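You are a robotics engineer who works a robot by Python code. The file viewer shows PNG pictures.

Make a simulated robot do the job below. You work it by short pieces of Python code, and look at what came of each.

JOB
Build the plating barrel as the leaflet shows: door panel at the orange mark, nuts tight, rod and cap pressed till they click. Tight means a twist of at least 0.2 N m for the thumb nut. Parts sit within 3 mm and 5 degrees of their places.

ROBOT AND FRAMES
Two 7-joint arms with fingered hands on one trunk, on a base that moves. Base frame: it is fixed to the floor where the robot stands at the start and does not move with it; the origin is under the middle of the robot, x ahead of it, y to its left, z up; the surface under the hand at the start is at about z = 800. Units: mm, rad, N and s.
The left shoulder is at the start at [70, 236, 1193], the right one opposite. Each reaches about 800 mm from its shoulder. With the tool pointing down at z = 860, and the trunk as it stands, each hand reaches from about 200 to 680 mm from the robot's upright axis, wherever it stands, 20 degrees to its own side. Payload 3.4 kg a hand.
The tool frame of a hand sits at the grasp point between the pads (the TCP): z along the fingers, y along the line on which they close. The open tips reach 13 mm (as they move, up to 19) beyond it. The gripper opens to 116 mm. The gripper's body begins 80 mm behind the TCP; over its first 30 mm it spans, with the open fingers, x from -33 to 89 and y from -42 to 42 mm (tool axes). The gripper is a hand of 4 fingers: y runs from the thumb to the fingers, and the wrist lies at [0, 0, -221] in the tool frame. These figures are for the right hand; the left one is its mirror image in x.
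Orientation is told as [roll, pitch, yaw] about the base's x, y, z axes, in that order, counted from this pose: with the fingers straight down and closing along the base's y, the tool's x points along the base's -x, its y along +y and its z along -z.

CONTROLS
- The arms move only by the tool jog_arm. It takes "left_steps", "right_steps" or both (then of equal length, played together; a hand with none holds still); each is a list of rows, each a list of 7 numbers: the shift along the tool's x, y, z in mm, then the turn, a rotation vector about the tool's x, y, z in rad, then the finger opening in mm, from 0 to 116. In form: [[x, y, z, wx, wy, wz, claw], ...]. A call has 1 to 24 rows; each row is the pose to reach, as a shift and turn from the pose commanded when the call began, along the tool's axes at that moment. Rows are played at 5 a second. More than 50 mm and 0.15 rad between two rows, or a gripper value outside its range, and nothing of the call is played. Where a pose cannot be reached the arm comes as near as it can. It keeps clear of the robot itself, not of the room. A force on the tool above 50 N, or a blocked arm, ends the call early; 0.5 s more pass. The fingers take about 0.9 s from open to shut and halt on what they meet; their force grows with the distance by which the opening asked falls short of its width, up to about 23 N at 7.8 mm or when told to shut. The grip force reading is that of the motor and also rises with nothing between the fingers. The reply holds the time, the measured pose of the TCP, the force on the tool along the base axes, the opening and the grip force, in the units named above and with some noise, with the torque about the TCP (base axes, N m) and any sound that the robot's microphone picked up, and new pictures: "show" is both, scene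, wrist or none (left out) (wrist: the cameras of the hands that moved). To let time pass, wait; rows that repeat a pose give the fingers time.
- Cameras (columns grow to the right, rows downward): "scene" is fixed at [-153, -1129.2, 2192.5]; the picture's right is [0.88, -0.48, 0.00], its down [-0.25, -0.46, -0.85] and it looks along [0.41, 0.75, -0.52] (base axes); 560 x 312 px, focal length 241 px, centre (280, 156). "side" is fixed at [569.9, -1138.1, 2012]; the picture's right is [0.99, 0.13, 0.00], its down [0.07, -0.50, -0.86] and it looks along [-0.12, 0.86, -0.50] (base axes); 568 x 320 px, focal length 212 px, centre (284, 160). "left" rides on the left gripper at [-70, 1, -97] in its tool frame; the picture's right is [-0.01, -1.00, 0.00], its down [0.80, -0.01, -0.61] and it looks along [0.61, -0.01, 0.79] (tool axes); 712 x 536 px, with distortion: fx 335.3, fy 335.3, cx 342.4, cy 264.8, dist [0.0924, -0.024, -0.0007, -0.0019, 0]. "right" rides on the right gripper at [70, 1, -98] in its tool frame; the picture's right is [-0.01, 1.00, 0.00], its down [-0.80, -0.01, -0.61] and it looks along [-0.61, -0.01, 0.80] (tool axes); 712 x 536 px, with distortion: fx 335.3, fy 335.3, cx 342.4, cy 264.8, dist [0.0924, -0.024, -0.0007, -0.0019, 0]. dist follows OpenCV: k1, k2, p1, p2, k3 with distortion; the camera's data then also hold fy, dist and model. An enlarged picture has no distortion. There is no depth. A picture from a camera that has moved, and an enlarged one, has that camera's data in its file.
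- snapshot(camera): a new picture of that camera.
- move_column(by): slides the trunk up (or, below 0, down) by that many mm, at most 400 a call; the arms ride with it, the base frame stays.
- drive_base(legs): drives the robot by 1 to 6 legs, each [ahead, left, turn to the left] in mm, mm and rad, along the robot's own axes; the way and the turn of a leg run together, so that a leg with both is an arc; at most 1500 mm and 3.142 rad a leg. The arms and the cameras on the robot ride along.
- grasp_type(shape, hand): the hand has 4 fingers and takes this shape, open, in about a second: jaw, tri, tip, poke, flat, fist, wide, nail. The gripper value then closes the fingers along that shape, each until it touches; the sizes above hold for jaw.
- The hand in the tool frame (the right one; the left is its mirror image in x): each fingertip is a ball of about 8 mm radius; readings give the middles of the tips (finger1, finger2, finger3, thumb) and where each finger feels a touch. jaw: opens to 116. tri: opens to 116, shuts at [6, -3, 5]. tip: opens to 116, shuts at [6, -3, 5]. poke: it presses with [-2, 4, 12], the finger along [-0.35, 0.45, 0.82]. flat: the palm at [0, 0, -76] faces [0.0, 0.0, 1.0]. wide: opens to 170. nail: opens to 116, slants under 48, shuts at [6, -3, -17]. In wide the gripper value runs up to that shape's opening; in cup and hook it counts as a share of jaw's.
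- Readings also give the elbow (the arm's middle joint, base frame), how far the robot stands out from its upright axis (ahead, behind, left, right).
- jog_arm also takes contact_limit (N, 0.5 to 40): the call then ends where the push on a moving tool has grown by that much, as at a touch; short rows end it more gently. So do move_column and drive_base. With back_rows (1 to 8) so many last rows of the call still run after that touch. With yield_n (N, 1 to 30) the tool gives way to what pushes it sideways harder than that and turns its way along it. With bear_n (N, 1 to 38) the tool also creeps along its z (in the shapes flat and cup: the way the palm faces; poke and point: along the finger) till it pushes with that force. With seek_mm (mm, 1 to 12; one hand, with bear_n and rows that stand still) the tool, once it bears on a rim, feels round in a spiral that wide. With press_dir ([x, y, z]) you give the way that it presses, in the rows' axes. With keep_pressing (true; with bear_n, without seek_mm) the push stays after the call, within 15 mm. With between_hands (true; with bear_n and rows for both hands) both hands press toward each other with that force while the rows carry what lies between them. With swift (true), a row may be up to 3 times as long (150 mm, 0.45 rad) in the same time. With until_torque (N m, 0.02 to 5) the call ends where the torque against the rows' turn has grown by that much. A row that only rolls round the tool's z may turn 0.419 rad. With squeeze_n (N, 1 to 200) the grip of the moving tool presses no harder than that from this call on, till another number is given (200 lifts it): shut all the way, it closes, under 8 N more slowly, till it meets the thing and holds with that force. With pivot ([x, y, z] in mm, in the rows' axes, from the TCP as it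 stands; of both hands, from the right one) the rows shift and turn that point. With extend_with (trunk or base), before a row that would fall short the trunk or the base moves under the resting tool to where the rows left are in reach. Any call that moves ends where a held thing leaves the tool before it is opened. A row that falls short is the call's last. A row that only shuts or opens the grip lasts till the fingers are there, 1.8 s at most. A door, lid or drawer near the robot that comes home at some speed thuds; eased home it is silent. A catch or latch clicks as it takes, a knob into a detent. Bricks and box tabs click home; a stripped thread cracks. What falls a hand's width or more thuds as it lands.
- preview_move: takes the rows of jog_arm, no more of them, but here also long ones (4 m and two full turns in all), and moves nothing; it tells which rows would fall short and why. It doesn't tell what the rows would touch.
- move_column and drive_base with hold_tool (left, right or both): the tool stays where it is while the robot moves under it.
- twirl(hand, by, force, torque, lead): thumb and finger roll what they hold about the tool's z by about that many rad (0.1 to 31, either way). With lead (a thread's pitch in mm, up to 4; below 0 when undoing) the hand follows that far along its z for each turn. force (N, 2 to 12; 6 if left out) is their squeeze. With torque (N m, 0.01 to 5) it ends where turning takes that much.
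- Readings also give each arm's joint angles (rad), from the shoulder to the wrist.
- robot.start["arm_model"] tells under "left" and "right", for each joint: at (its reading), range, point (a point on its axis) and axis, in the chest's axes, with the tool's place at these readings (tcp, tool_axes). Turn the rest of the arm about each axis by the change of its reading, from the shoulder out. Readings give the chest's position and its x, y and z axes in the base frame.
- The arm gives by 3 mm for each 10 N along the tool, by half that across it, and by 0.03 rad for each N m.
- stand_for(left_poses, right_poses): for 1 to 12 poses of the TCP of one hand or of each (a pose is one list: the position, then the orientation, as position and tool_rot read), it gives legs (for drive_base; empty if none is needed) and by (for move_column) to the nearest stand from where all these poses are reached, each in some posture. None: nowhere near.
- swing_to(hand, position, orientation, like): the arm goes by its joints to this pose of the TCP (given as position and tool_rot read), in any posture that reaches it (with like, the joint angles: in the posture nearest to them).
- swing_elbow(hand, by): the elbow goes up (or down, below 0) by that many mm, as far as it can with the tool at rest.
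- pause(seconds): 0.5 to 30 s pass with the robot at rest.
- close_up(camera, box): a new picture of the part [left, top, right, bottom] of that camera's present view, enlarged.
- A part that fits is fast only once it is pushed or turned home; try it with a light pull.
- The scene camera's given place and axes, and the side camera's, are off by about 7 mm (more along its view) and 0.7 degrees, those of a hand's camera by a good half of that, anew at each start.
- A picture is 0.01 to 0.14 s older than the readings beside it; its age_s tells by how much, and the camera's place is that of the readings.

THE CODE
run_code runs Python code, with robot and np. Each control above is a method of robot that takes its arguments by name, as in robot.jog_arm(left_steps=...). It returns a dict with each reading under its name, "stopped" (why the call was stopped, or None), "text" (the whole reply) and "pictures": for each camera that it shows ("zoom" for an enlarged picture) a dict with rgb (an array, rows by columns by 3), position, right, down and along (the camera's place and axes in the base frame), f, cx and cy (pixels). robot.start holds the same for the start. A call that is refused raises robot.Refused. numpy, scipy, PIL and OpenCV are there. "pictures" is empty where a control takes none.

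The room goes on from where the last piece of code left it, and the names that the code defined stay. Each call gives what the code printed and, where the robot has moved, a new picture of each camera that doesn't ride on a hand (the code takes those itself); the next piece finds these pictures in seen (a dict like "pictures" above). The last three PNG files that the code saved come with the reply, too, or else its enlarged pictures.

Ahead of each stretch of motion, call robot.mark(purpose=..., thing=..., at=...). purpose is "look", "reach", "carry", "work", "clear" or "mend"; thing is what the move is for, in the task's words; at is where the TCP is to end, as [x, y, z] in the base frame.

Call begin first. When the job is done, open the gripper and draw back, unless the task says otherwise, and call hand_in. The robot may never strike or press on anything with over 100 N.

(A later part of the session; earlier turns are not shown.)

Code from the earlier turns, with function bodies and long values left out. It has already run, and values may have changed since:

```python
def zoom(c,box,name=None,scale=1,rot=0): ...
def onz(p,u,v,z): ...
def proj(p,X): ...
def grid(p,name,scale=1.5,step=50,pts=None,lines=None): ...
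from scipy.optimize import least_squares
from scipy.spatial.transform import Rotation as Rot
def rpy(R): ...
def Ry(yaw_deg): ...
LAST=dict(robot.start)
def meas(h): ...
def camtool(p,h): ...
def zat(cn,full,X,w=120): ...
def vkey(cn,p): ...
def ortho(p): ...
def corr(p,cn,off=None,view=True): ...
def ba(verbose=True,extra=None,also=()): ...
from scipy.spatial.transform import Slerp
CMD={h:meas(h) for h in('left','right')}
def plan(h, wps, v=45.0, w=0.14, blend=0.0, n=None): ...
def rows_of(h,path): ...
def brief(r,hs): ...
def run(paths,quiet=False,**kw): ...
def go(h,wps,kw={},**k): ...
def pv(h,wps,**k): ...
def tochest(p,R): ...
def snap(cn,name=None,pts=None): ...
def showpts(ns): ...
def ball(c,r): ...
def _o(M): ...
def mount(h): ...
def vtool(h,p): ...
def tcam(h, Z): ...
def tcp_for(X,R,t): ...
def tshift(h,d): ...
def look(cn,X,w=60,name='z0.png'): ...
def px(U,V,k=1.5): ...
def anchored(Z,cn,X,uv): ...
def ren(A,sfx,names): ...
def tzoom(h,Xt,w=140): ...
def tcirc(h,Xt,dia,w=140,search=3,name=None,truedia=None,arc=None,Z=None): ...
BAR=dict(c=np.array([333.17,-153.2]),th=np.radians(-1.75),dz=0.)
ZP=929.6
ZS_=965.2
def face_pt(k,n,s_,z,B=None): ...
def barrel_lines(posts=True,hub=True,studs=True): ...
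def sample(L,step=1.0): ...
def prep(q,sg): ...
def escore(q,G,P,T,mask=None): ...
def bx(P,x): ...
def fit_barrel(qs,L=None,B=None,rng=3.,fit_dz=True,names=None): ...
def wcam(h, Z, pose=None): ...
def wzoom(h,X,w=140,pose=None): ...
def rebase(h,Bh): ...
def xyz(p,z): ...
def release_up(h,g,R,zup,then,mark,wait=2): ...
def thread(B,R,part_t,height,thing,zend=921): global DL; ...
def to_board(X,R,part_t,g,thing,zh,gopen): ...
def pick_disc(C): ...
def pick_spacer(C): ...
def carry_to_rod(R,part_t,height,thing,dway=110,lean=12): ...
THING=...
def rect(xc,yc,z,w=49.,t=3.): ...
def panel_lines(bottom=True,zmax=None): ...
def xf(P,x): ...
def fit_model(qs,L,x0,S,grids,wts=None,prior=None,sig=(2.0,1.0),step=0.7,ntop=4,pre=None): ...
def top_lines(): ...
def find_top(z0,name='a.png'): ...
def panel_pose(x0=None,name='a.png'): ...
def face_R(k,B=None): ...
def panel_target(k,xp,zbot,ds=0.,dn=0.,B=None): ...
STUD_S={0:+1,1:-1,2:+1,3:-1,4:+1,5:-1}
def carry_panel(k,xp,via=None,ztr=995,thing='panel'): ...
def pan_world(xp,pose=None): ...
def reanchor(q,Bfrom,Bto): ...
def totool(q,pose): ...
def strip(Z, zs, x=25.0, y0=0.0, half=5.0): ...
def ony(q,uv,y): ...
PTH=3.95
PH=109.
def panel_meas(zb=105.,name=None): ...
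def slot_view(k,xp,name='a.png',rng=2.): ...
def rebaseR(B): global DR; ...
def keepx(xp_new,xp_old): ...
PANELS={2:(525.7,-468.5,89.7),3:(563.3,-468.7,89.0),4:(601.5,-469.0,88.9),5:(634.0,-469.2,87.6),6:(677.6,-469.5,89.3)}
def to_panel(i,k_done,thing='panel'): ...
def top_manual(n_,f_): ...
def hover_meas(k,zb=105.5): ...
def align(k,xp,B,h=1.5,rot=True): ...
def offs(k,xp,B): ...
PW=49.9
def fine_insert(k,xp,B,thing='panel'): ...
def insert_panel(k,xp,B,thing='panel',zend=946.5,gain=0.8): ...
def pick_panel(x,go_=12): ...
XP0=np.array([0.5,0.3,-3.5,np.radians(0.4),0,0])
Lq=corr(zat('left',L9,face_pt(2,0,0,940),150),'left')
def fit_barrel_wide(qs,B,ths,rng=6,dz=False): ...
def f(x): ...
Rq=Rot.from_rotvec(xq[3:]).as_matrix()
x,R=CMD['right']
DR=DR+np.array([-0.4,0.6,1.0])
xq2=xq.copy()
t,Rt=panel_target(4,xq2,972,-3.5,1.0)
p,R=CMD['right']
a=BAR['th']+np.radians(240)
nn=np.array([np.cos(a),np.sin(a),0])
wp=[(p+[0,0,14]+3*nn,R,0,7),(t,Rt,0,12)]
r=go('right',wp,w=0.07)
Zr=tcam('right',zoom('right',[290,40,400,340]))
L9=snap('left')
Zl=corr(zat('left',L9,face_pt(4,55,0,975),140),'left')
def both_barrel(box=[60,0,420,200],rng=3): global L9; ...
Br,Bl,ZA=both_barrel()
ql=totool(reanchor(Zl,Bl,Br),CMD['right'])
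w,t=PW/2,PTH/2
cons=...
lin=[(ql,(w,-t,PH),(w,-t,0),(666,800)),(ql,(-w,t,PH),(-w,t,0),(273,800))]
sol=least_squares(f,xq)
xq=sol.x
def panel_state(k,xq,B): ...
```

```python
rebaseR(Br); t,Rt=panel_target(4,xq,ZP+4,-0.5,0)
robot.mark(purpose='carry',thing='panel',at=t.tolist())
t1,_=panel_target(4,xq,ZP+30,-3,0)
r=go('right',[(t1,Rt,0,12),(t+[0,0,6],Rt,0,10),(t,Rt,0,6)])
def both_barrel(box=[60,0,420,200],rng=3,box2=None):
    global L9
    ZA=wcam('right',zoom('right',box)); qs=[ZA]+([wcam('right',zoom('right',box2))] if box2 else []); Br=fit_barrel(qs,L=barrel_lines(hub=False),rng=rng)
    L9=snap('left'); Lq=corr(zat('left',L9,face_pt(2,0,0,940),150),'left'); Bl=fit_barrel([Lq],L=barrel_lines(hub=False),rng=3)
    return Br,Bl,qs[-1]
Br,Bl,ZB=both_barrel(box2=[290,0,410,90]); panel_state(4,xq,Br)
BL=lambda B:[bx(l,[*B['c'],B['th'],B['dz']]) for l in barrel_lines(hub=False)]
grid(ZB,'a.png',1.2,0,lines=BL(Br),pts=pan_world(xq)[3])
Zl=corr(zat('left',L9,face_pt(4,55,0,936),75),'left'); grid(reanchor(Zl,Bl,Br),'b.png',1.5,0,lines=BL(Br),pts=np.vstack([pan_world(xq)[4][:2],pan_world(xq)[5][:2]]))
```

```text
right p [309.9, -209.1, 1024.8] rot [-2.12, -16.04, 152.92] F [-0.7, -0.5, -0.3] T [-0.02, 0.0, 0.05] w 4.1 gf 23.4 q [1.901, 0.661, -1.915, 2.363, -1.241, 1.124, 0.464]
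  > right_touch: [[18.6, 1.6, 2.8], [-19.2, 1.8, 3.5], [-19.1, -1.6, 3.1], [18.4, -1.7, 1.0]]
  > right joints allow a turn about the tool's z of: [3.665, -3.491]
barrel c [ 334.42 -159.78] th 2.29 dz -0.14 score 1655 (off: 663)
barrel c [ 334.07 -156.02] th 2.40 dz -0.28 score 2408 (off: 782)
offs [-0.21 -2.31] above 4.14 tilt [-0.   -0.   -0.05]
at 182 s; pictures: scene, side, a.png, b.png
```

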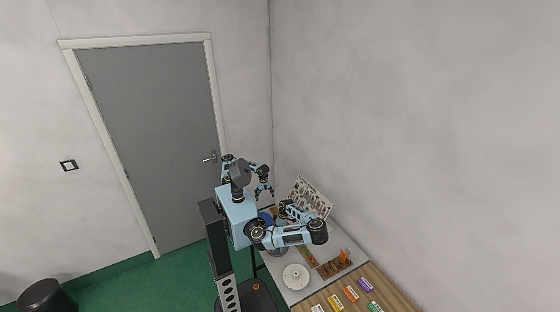

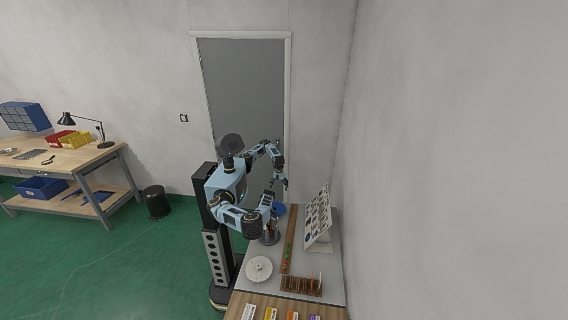

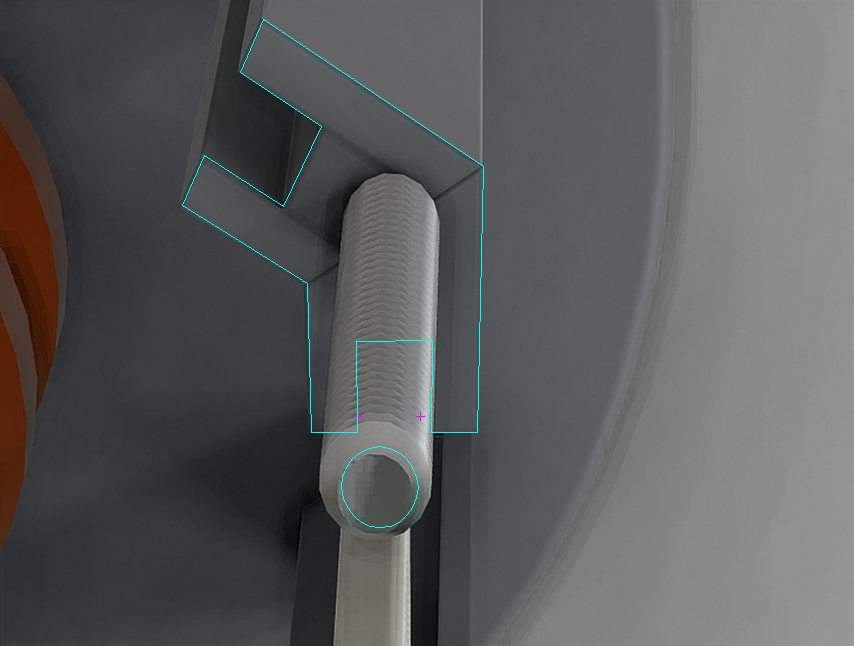

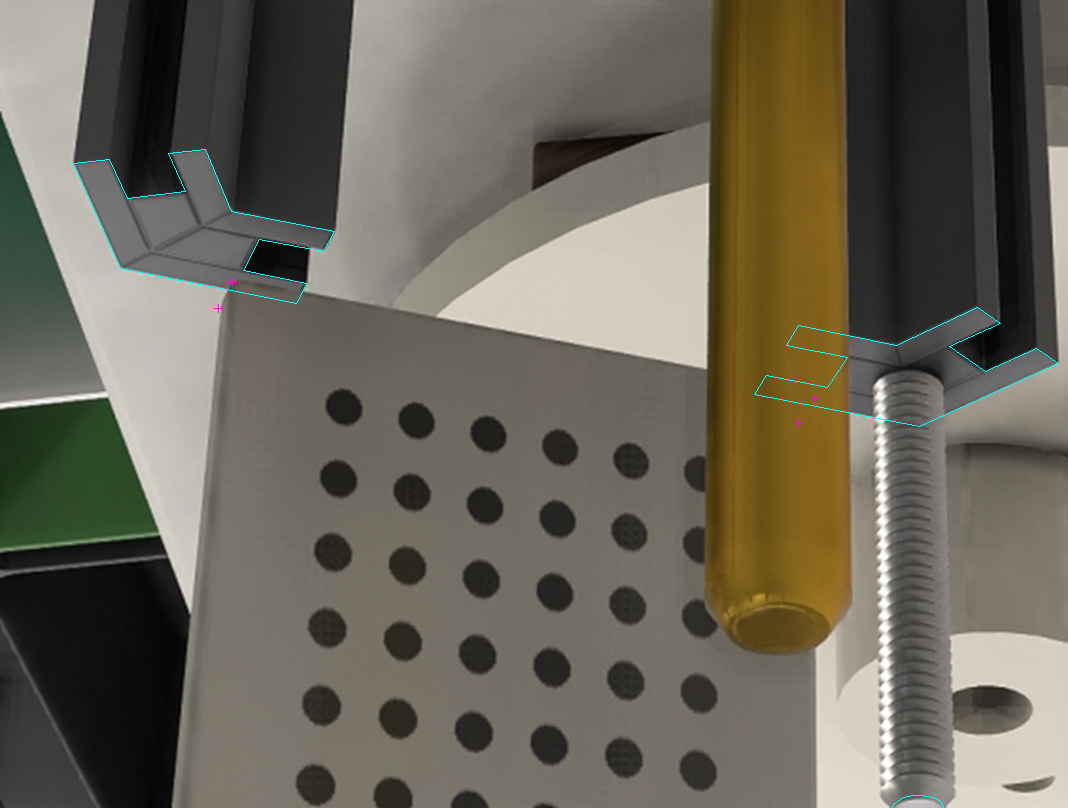

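```python
def refine_lat(xq,zs):
    Z=totool(tcam('right',zoom('right',[280,50,420,156])),(xq[:3],Rot.from_rotvec(xq[3:]).as_matrix()))
    S_=strip(Z,zs,x=PW/2,half=4.); from scipy.stats import theilslopes
    k=theilslopes(S_[:,1],S_[:,0])[:2]; print('strip',np.round(S_[::3,1:3],2).tolist(),'y at bottom %.2f'%np.polyval(k,PH))
    Rq=Rot.from_rotvec(xq[3:]); top=xq[:3]+Rq.apply([0,k[1],0]); return np.r_[top,(Rq*Rot.from_rotvec([-np.arctan(k[0]),0,0])).as_rotvec()]
xq=refine_lat(xq,np.arange(48,92,3.)); panel_state(4,xq,Br)
rebaseR(Br); Rt=CMD['right'][1]; t=tcp_for(face_pt(4,55,0,ZP+1.8),Rt,xf(np.array([[0,0,PH]]),xq)[0])
r=run({'right':[(t,Rt,0)]},quiet=True)
Br,Bl,ZB=both_barrel(box2=[290,0,410,90],rng=1.5); xq=refine_lat(xq,np.arange(48,86,3.)); panel_state(4,xq,Br)
Zl=corr(zat('left',L9,face_pt(4,55,0,936),75),'left'); grid(reanchor(Zl,Bl,Br),'b.png',1.2,0,lines=BL(Br),pts=np.vstack([pan_world(xq)[4][:2],pan_world(xq)[5][:2]]))
```

```text
strip [[0.72, 3.36], [0.62, 3.24], [0.26, 3.64], [0.1, 3.64], [0.16, 3.12]] y at bottom -0.41
offs [-0.61 -2.31] above 4.15 tilt [ 0.95 -0.   -0.05]
barrel c [ 332.19 -159.02] th 2.25 dz -0.07 score 1645 (off: 712)
barrel c [ 334.04 -156.08] th 2.42 dz -0.33 score 2394 (off: 784)
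strip [[-0.02, 3.64], [-0.02, 3.64], [0.0, 3.6], [0.5, 2.6], [0.04, 3.6]] y at bottom 0.17
offs [-0.41  0.5 ] above 1.87 tilt [ 0.73 -0.   -0.1 ]
at 182 s; pictures: scene, side, b.png
```

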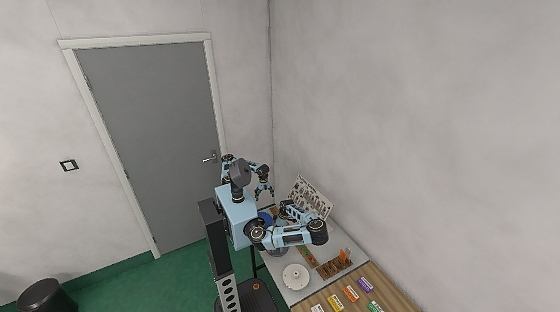

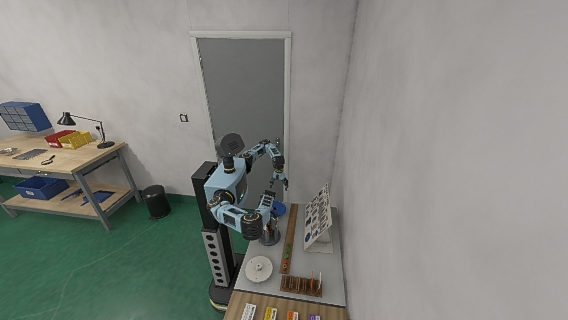

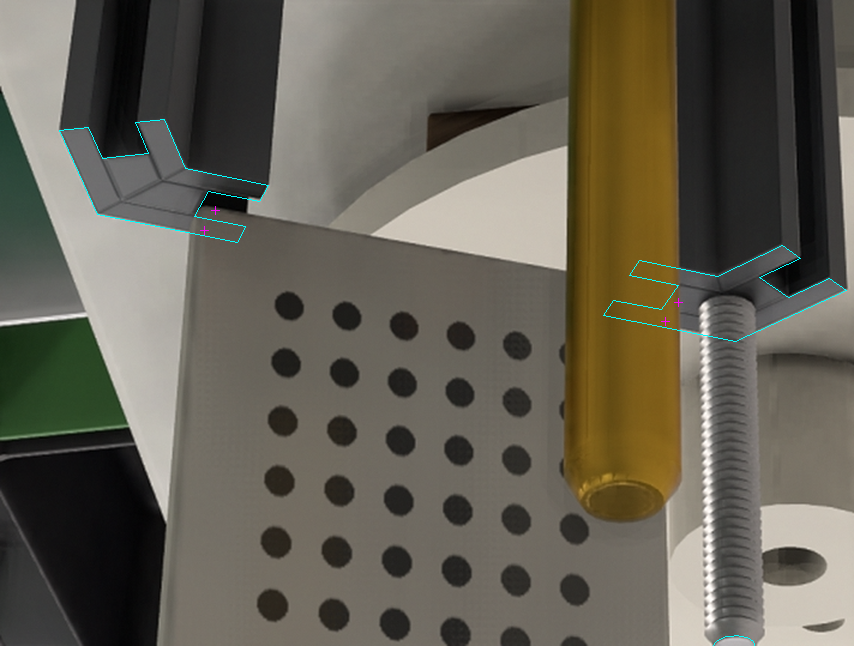

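```python
a=Br['th']+np.radians(240); nn=np.array([np.cos(a),np.sin(a),0]); ss=np.array([-np.sin(a),np.cos(a),0])
rebaseR(Br); p,R=CMD['right']; p=p+0.9*ss+0.3*nn
robot.mark(purpose='carry',thing='panel',at=xyz(p,962).tolist())
r=run({'right':[(p+[0,0,z],R,0) for z in (-0.8,-3,-6,-10,-14)]},contact_limit=4)
L9=snap('left'); ZB=corr(zat('left',L9,face_pt(4,55,0,932),110),'left'); grid(ZB,'b.png',1.2,0)
```

```text
right p [312.9, -210.0, 1009.5] rot [-2.06, -15.99, 152.87] F [-0.7, 0.7, 0.5] T [0.03, -0.01, -0.02] w 2.3 gf 23.1 q [1.887, 0.654, -1.969, 2.353, -1.286, 1.087, 0.452]
  > right_touch: [[19.1, 1.9, 3.5], [-18.9, 1.7, 2.5], [-19.1, -2.3, 2.7], [17.9, -2.4, 3.4]]
  > right joints allow a turn about the tool's z of: [3.491, -3.491]
at 184 s; pictures: scene, side, b.png
```

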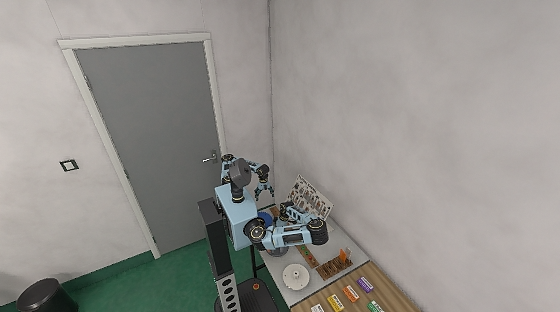

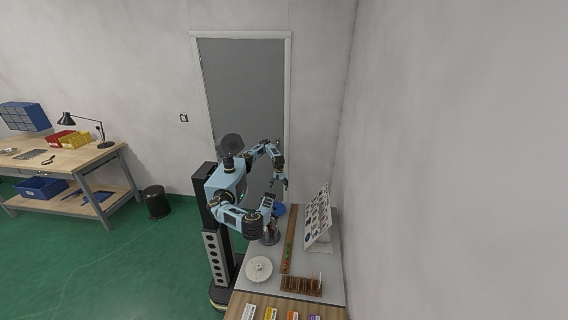

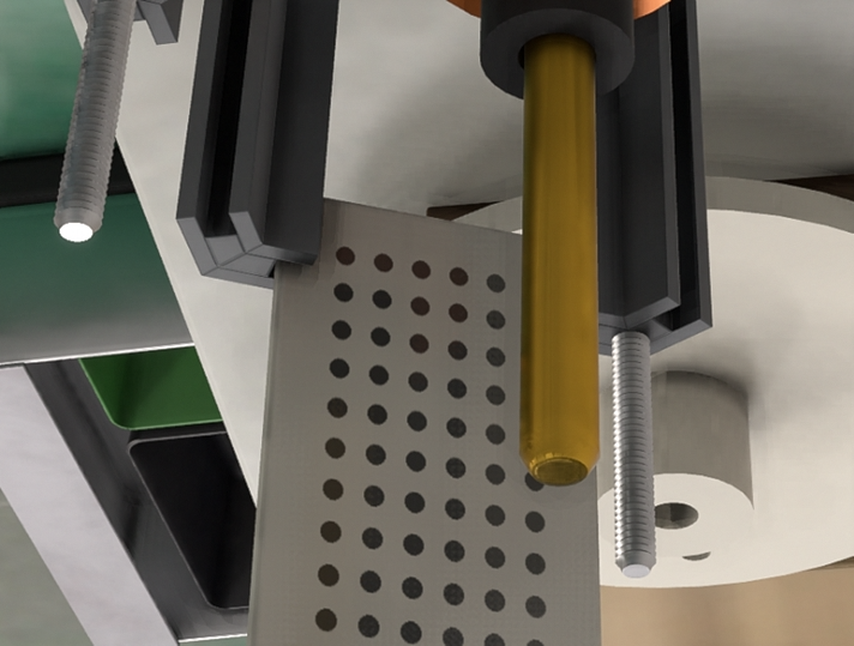

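```python
p,R=CMD['right']
r=run({'right':[(xyz(p,z),R,0) for z in list(np.linspace(p[2],959,5)[1:])+[955]]},contact_limit=4)
p,R=CMD['right']; pv('right',[(xyz(p,1015),R,13),([480,-360,1010],Ry(110),13),([677.6,-469.5,970],Ry(89.3),13),([677.6,-469.5,912],Ry(89.3),13),([677.6,-469.5,1035],Ry(89.3),13)])
```

```text
right p [312.5, -209.8, 956.1] rot [-2.06, -15.99, 152.75] F [-3.1, 1.3, 1.3] T [-0.04, -0.03, 0.02] w 2.3 gf 23.6 q [1.778, 0.604, -2.072, 2.307, -1.456, 1.0, 0.476]
  > right_touch: [[18.8, 1.7, 2.1], [-18.8, 1.9, 3.0], [-19.0, -2.1, 2.2], [17.8, -1.4, 2.9]]
  > right joints allow a turn about the tool's z of: [3.142, -3.491]
17 every row is in reach
at 187 s; pictures: scene, side
```

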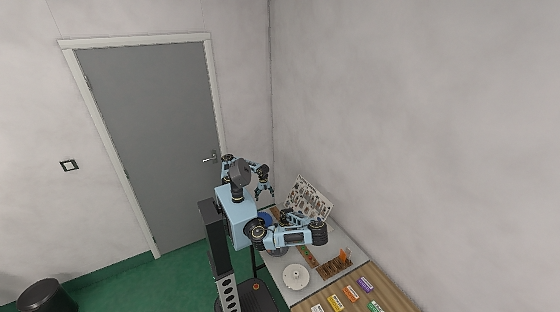

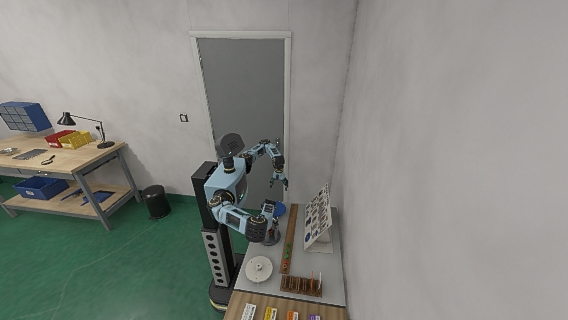

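```python
def to_panel(i,thing='panel',zup=1022):
    p,R=CMD['right']; robot.mark(purpose='clear',thing=THING,at=xyz(p,zup).tolist())
    r=run({'right':[(p,R,13)]},quiet=True); print([l for l in r['text'].split('\n') if 'heard' in l or 'stop' in l])
    X=np.array([*PANELS[i][:2],918.3]); Rp=Ry(PANELS[i][2]); robot.mark(purpose='reach',thing=thing,at=X.tolist())
    tt=X+[0,0,24]; c=np.r_[BAR['c'],0]; d=tt-p; d[2]=0; d/=np.linalg.norm(d); a=max(40,(c-p)[:2]@d[:2]+125)
    sl=Slerp([0,1],Rot.from_matrix([R,Rp]))
    CMD['right']=(p+DR,R); p=p+DR
    r=go('right',[(xyz(p,zup),R,13,28),(xyz(p+a*d,zup-5),sl(.4).as_matrix(),13,45),(tt+[0,0,30],Rp,13,45),(tt,Rp,13,15)],blend=0.5)
    L9=snap('left'); ZB=corr(zat('left',L9,[333,-153,900],200),'left'); grid(ZB,'b.png',1.2,0)
    return find_top(r['right_position'][2]-1.2-918.3)
THING='panel'; x=to_panel(6)
```

```text
[]
right p [678.2, -470.1, 943.8] rot [0.11, -0.06, 89.38] F [-0.2, -0.8, 0.1] T [-0.01, -0.02, -0.01] w 13.6 gf 0.1 q [1.583, 0.475, -2.051, 0.709, -1.19, 1.278, 0.183]
  > right joints allow a turn about the tool's z of: [2.793, -3.142]
top [-0.32  1.55 24.3 ] yaw -0.31 score 601
at 192 s; pictures: scene, side, b.png, a.png
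```

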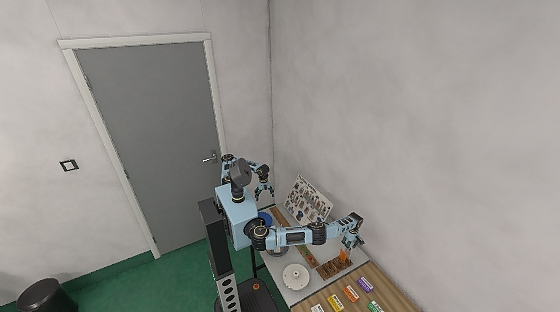

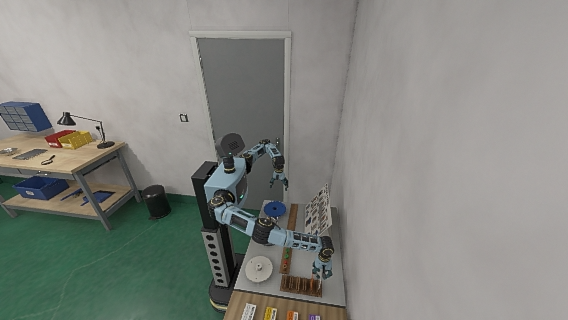

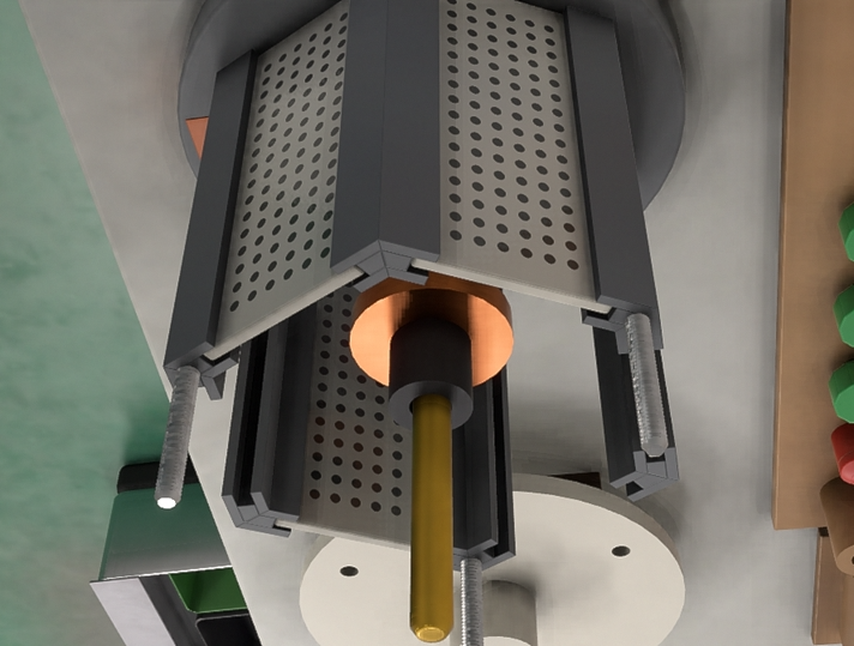

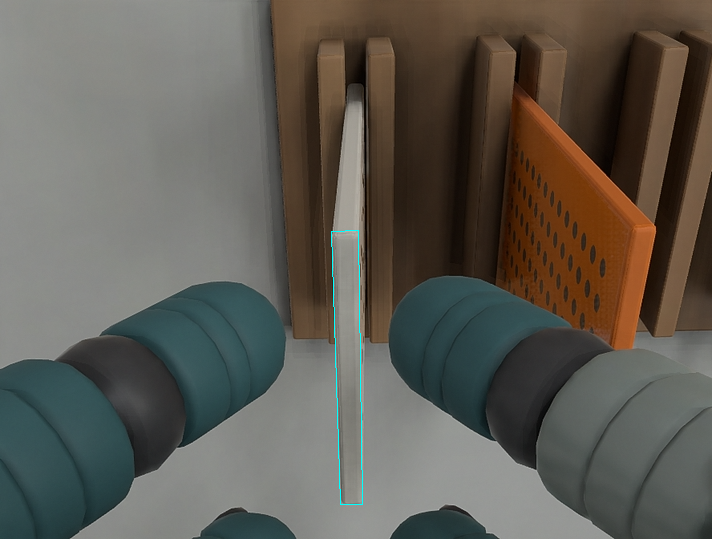

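```python
x=top_manual((345.5,233),(352,503)); x[5]=np.radians(-0.3); r=pick_panel(x,12)
def carry_panel_side(k,xp,thing='panel'):
    p,R=CMD['right']; t,Rt=panel_target(k,xp,938,-3*STUD_S[k]); tt=t+DR
    robot.mark(purpose='carry',thing=thing,at=t.tolist())
    a=BAR['th']+np.radians(60*k); nn=np.array([np.cos(a),np.sin(a),0])
    w=[(p+[0,0,30],R,0,16),(p+[0,0,128],R,0,42),(tt+95*nn+[0,0,10],Rt,0,45),(tt+20*nn+[0,0,2],Rt,0,30),(tt,Rt,0,10)]
    r=go('right',w,blend=0.6); CMD['right']=(t,Rt); return r
if r['right_grasp_force']>15:
    r=carry_panel_side(5,XP0); xp,Br=hover_meas(5)
    L9=snap('left'); Lq=corr(zat('left',L9,face_pt(2,0,0,940),150),'left'); Bl=fit_barrel([Lq],L=barrel_lines(hub=False),rng=4)
    Zl=corr(zat('left',L9,face_pt(5,55,0,936),75),'left'); grid(reanchor(Zl,Bl,Br),'b.png',1.2,0,lines=BL(Br),pts=np.vstack([pan_world(xp)[4][:2],pan_world(xp)[5][:2]]))
```

```text
top [-0.38  1.66 24.3 ] -0.34554955088969597
right p [676.0, -470.0, 914.9] rot [0.23, -0.06, 89.38] F [-0.7, 0.3, 0.0] T [-0.04, -0.02, 0.03] w 2.5 gf 22.9 q [1.52, 0.452, -2.046, 0.658, -1.19, 1.237, 0.162]
  > left_mean force: [0.55, 0.4, -0.47]
  > right_mean force: [-0.31, 0.17, -0.4]
  > right_touch: [[18.3, 2.2, 3.7], [-18.1, 2.0, 3.3], [-18.0, -2.1, 4.3], [18.7, -1.1, 2.5]]
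  > right joints allow a turn about the tool's z of: [2.967, -3.142]
right p [675.9, -469.4, 960.8] rot [0.11, 0.06, 89.38] F [0.8, -0.4, -0.1] T [-0.01, 0.01, 0.03] w 1.7 gf 22.8 q [1.621, 0.511, -2.028, 0.771, -1.22, 1.306, 0.215]
  > right joints allow a turn about the tool's z of: [2.793, -3.142]
  > stopped in row 4 (right hand): the held thing left the tool; the commanded pose is now the measured one
STOPPED stopped in row 4 (right hand): the held thing left the tool; the commanded pose is now the measured one
panel: bottom centre [ -6.9  -3.1 105.5] roll 1.39 inliers 15 thick 4.40
barrel c [ 334.86 -158.58] th 2.54 dz -12.36 score 717 (off: 522)
offset from slot: normal 1.75 along 8.35 above 20.74
barrel c [ 334.03 -157.1 ] th 2.38 dz -0.90 score 2420 (off: 793)
at 196 s; pictures: scene, side, a.png, b.png
```

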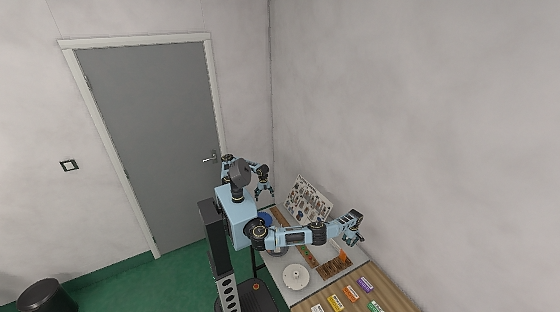

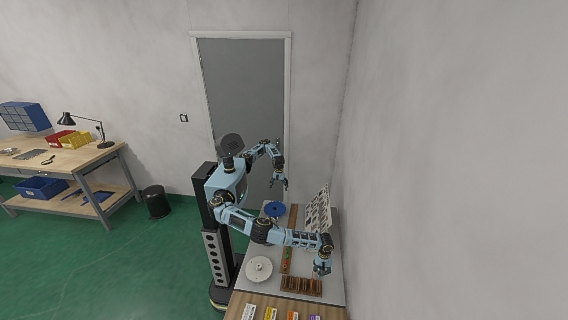

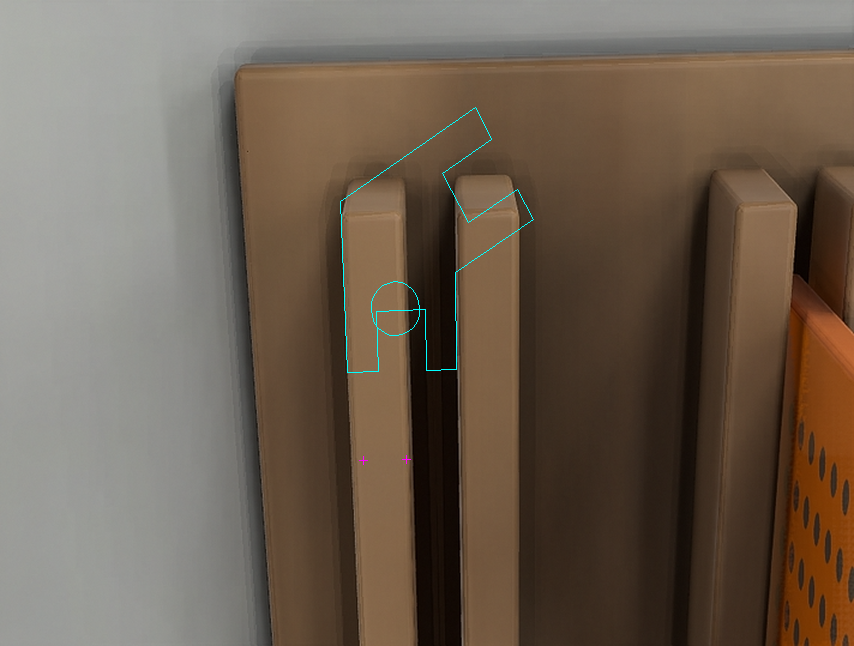

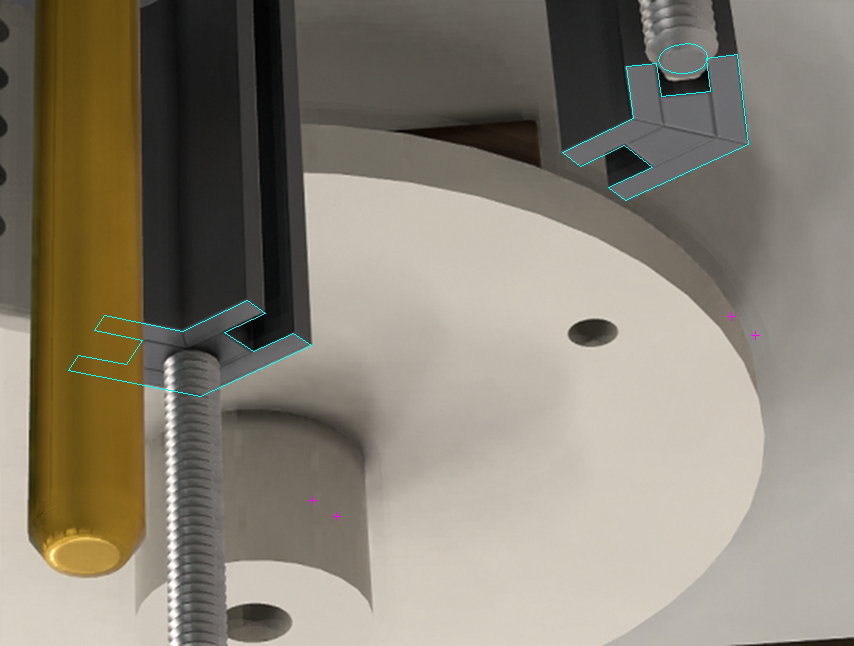

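```python
CMD['right']=meas('right'); print(r['text'][-600:]); print(LAST['right_fingertips'])
Rx=snap('right','a.png'); look('side',[640,-420,850],90,'z0.png'); look('scene',[640,-420,850],100,'z1.png');
```

```text
3, 2.7, 3.2], [-18.7, 4.4, 1.7], [-19.0, -3.8, 2.3], [18.2, -3.3, 2.0]]
right_joint angles: [1.621, 0.511, -2.028, 0.771, -1.22, 1.306, 0.215]
right_elbow: [378.4, -502.3, 1253.5]
right joints allow a turn about the tool's z of: [2.793, -3.142]
trunk travel left (down, up): [-761.0, 179.0]
robot x, y, heading: [56.9, -155.3, 0.0]
stands out: [669.0, 263.0, 562.0, 416.0]
chest position: [61.2, -154.4, 1254.2]
chest axes: [[1.0, -0.0015, -0.0032], [0.0015, 1.0, -0.0002], [0.0032, 0.0002, 1.0]]
stopped in row 4 (right hand): the held thing left the tool; the commanded pose is now the measured one
[[19.3, 2.7, 3.2], [-18.7, 4.4, 1.7], [-19.0, -3.8, 2.3], [18.2, -3.3, 2.0]]
at 196 s; pictures: a.png, z0.png, z1.png
```

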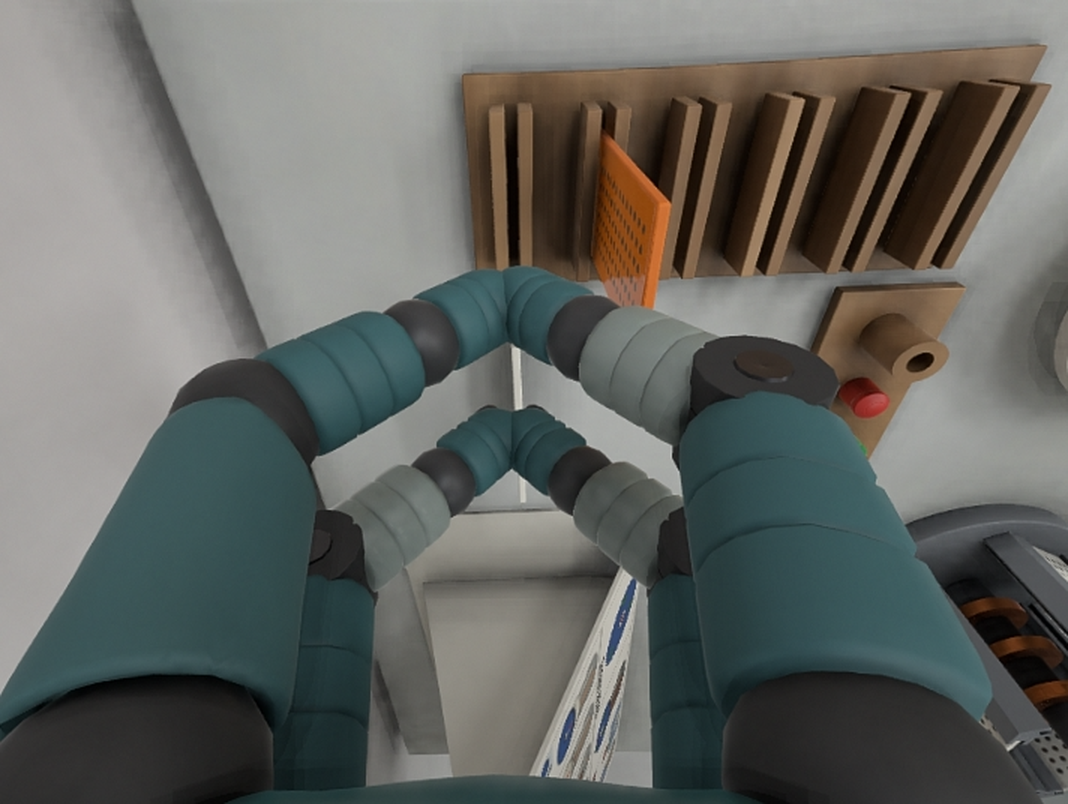

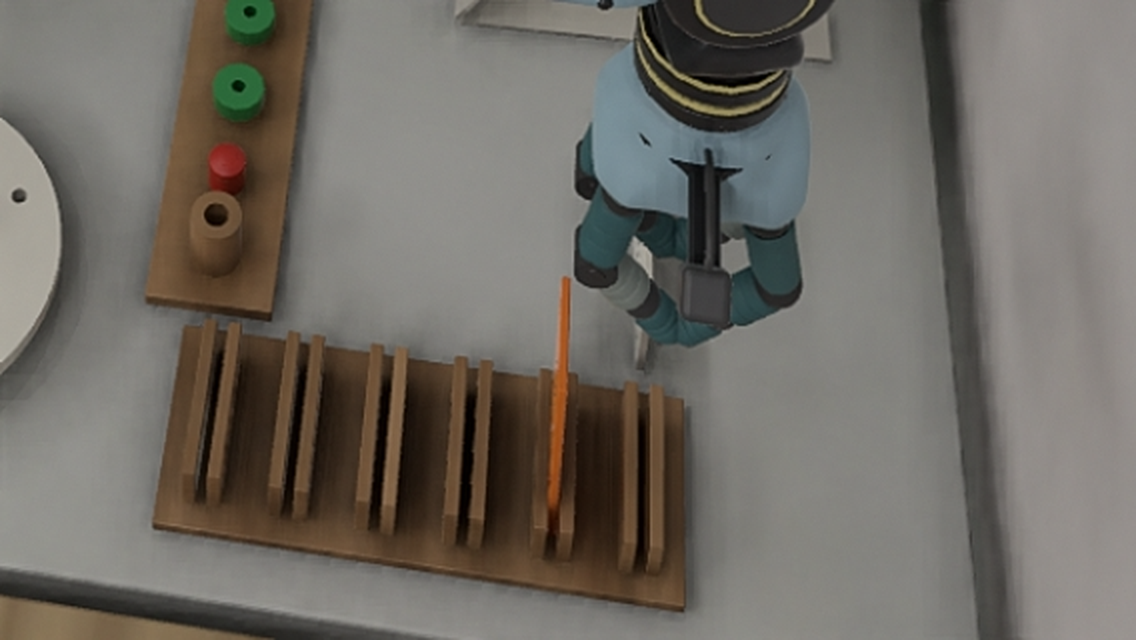

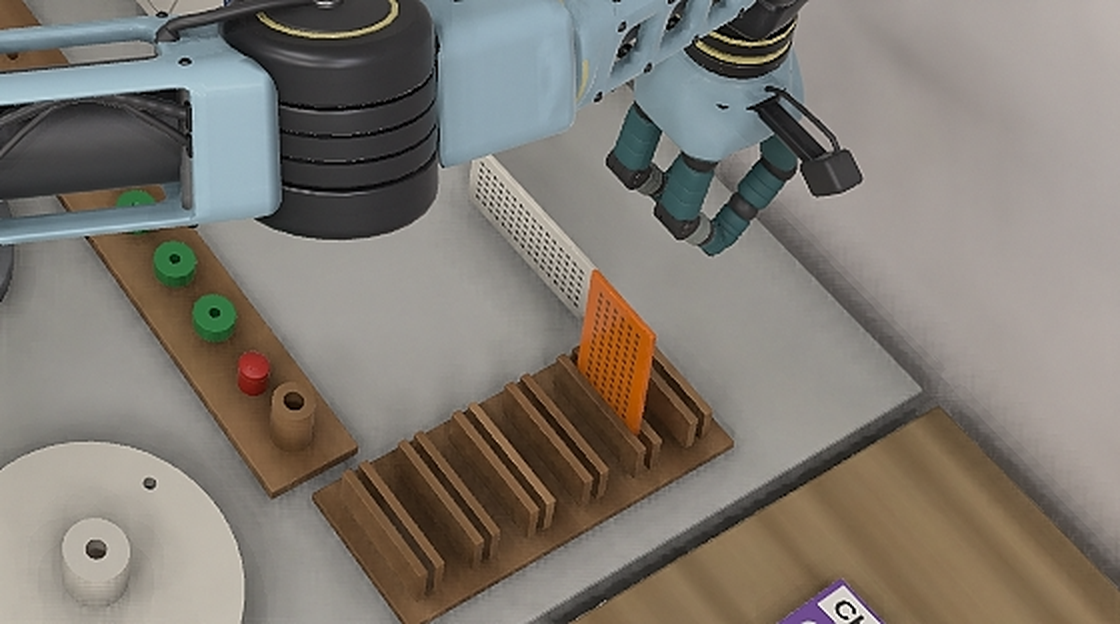

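```python
Zs=look('side',[672,-360,825],40,'z0.png'); Zc=look('scene',[672,-360,825],50,'z1.png')
Zr=zoom('right',[300,160,390,350]); grid(corr(Zr,'right'),'a.png',1.5,0)
```

```text
at 196 s; pictures: z0.png, z1.png, a.png
```

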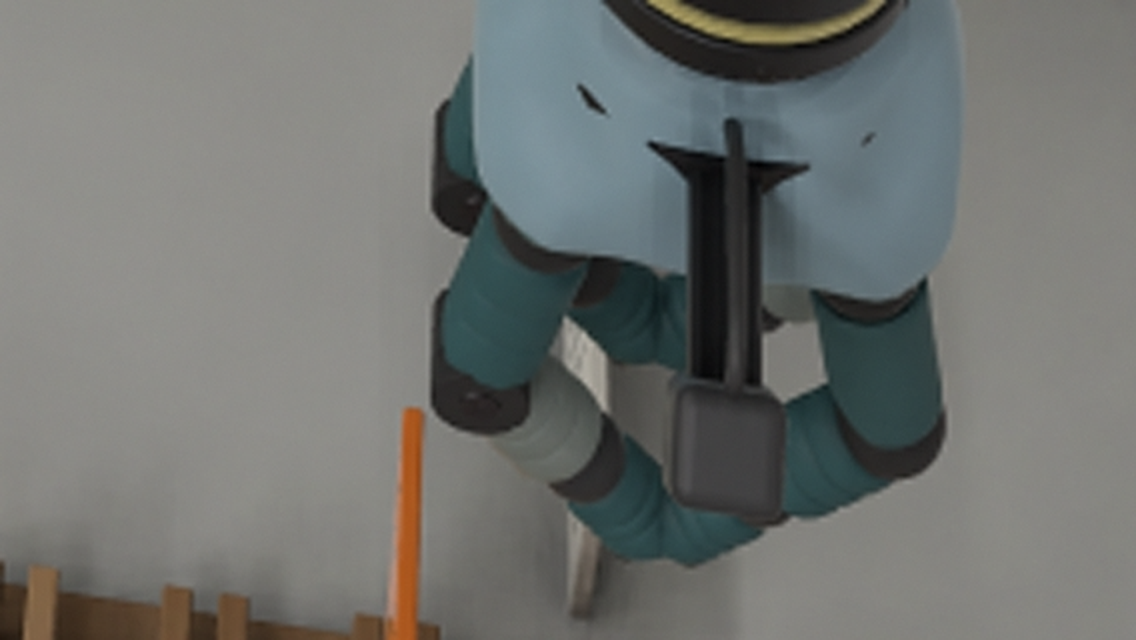

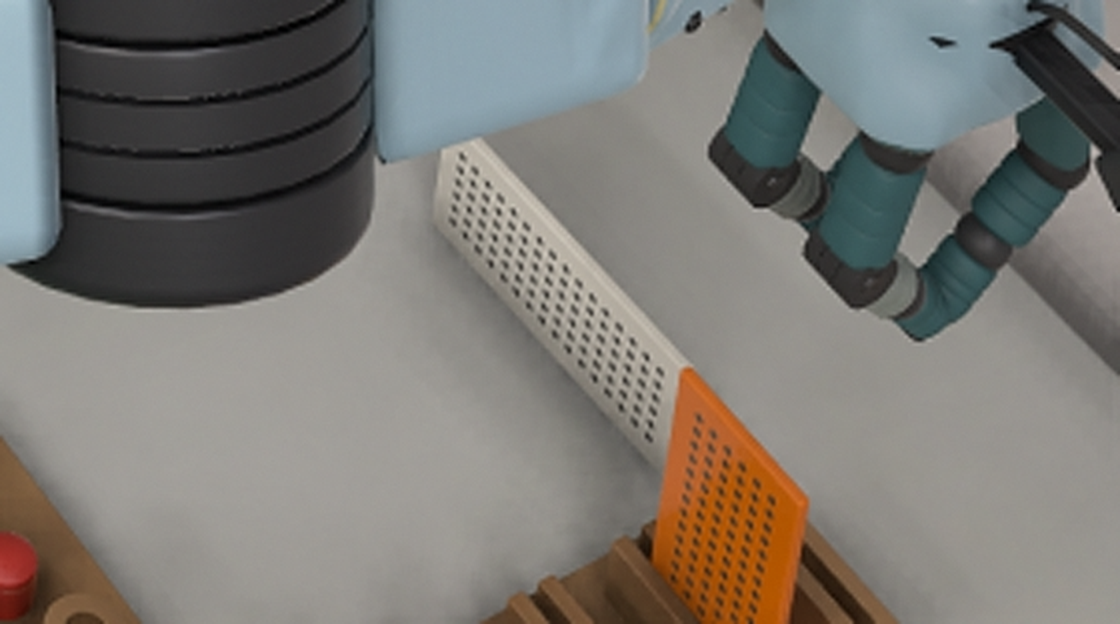

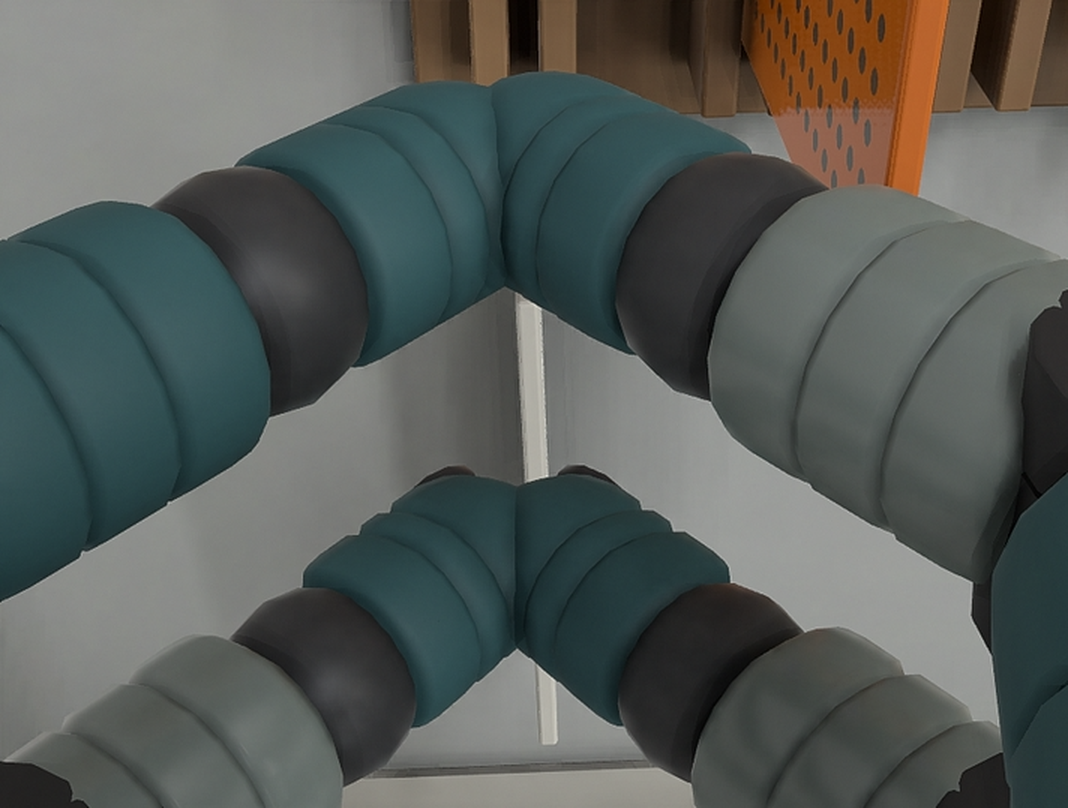

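```python
import inspect
W=wcam('right',Zr)
for U,V in [(528,295),(536,470),(548,744)]:
    print(onz(W,*px(U,V),850), onz(Zr,*px(U,V),850))
print(CMD['right'],CMD['left'])
print(LAST['text'] if 'text' in LAST else LAST.keys())
```

```text
[ 674.49 -411.84  850.  ] [ 676.37 -412.5   850.  ]
[ 673.92 -374.83  850.  ] [ 675.57 -374.79  850.  ]
[ 672.9  -300.92  850.  ] [ 674.08 -299.01  850.  ]
(array([ 675.9, -469.4,  960.8]), array([[-0.01, -1.  , -0.  ],
       [-1.  ,  0.01, -0.  ],
       [ 0.  ,  0.  , -1.  ]])) (array([ 365.,   80., 1060.]), array([[-0.14, -0.99,  0.  ],
       [-0.99,  0.14,  0.  ],
       [-0.  ,  0.  , -1.  ]]))
time: 195.8
left_position: [365.7, 82.1, 1059.3]
left_tool_rot: [0.001, -0.003, 1.435]
left_ft_force: [0.5, -0.8, 0.1]
left_wrist_torque: [-0.01, 0.04, 0.02]
left_gripper_width: 101.7
left_grasp_force: 0.0
left_shape: jaw
left_fingertips: [[-18.4, 59.0, 4.7], [18.1, 57.8, 4.8], [19.5, -58.0, 5.6], [-19.1, -57.2, 5.2]]
left_joint angles: [1.436, 1.372, -1.314, 2.505, -1.489, 1.667, 1.0]
left_elbow: [207.1, 342.7, 1250.4]
right_position: [675.9, -469.4, 960.8]
right_tool_rot: [0.002, 0.001, 1.56]
right_ft_force: [0.8, -0.4, -0.1]
right_wrist_torque: [-0.01, 0.01, 0.03]
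right_gripper_width: 1.7
right_grasp_force: 22.8
right_shape: tip
right_fingertips: [[19.3, 2.7, 3.2], [-18.7, 4.4, 1.7], [-19.0, -3.8, 2.3], [18.2, -3.3, 2.0]]
right_joint angles: [1.621, 0.511, -2.028, 0.771, -1.22, 1.306, 0.215]
right_elbow: [378.4, -502.3, 1253.5]
right joints allow a turn about the tool's z of: [2.793, -3.142]
trunk travel left (down, up): [-761.0, 179.0]
robot x, y, heading: [56.9, -155.3, 0.0]
stands out: [669.0, 263.0, 562.0, 416.0]
chest position: [61.2, -154.4, 1254.2]
chest axes: [[1.0, -0.0015, -0.0032], [0.0015, 1.0, -0.0002], [0.0032, 0.0002, 1.0]]
stopped in row 4 (right hand): the held thing left the tool; the commanded pose is now the measured one
at 196 s; pictures: none, as the robot has not moved
```

```python
r=snap('right','a.png')
l=snap('left','b.png')
s=look('side',np.array([674,-355,825.]),60,'c.png')
```

```text
at 196 s; pictures: a.png, b.png, c.png
```

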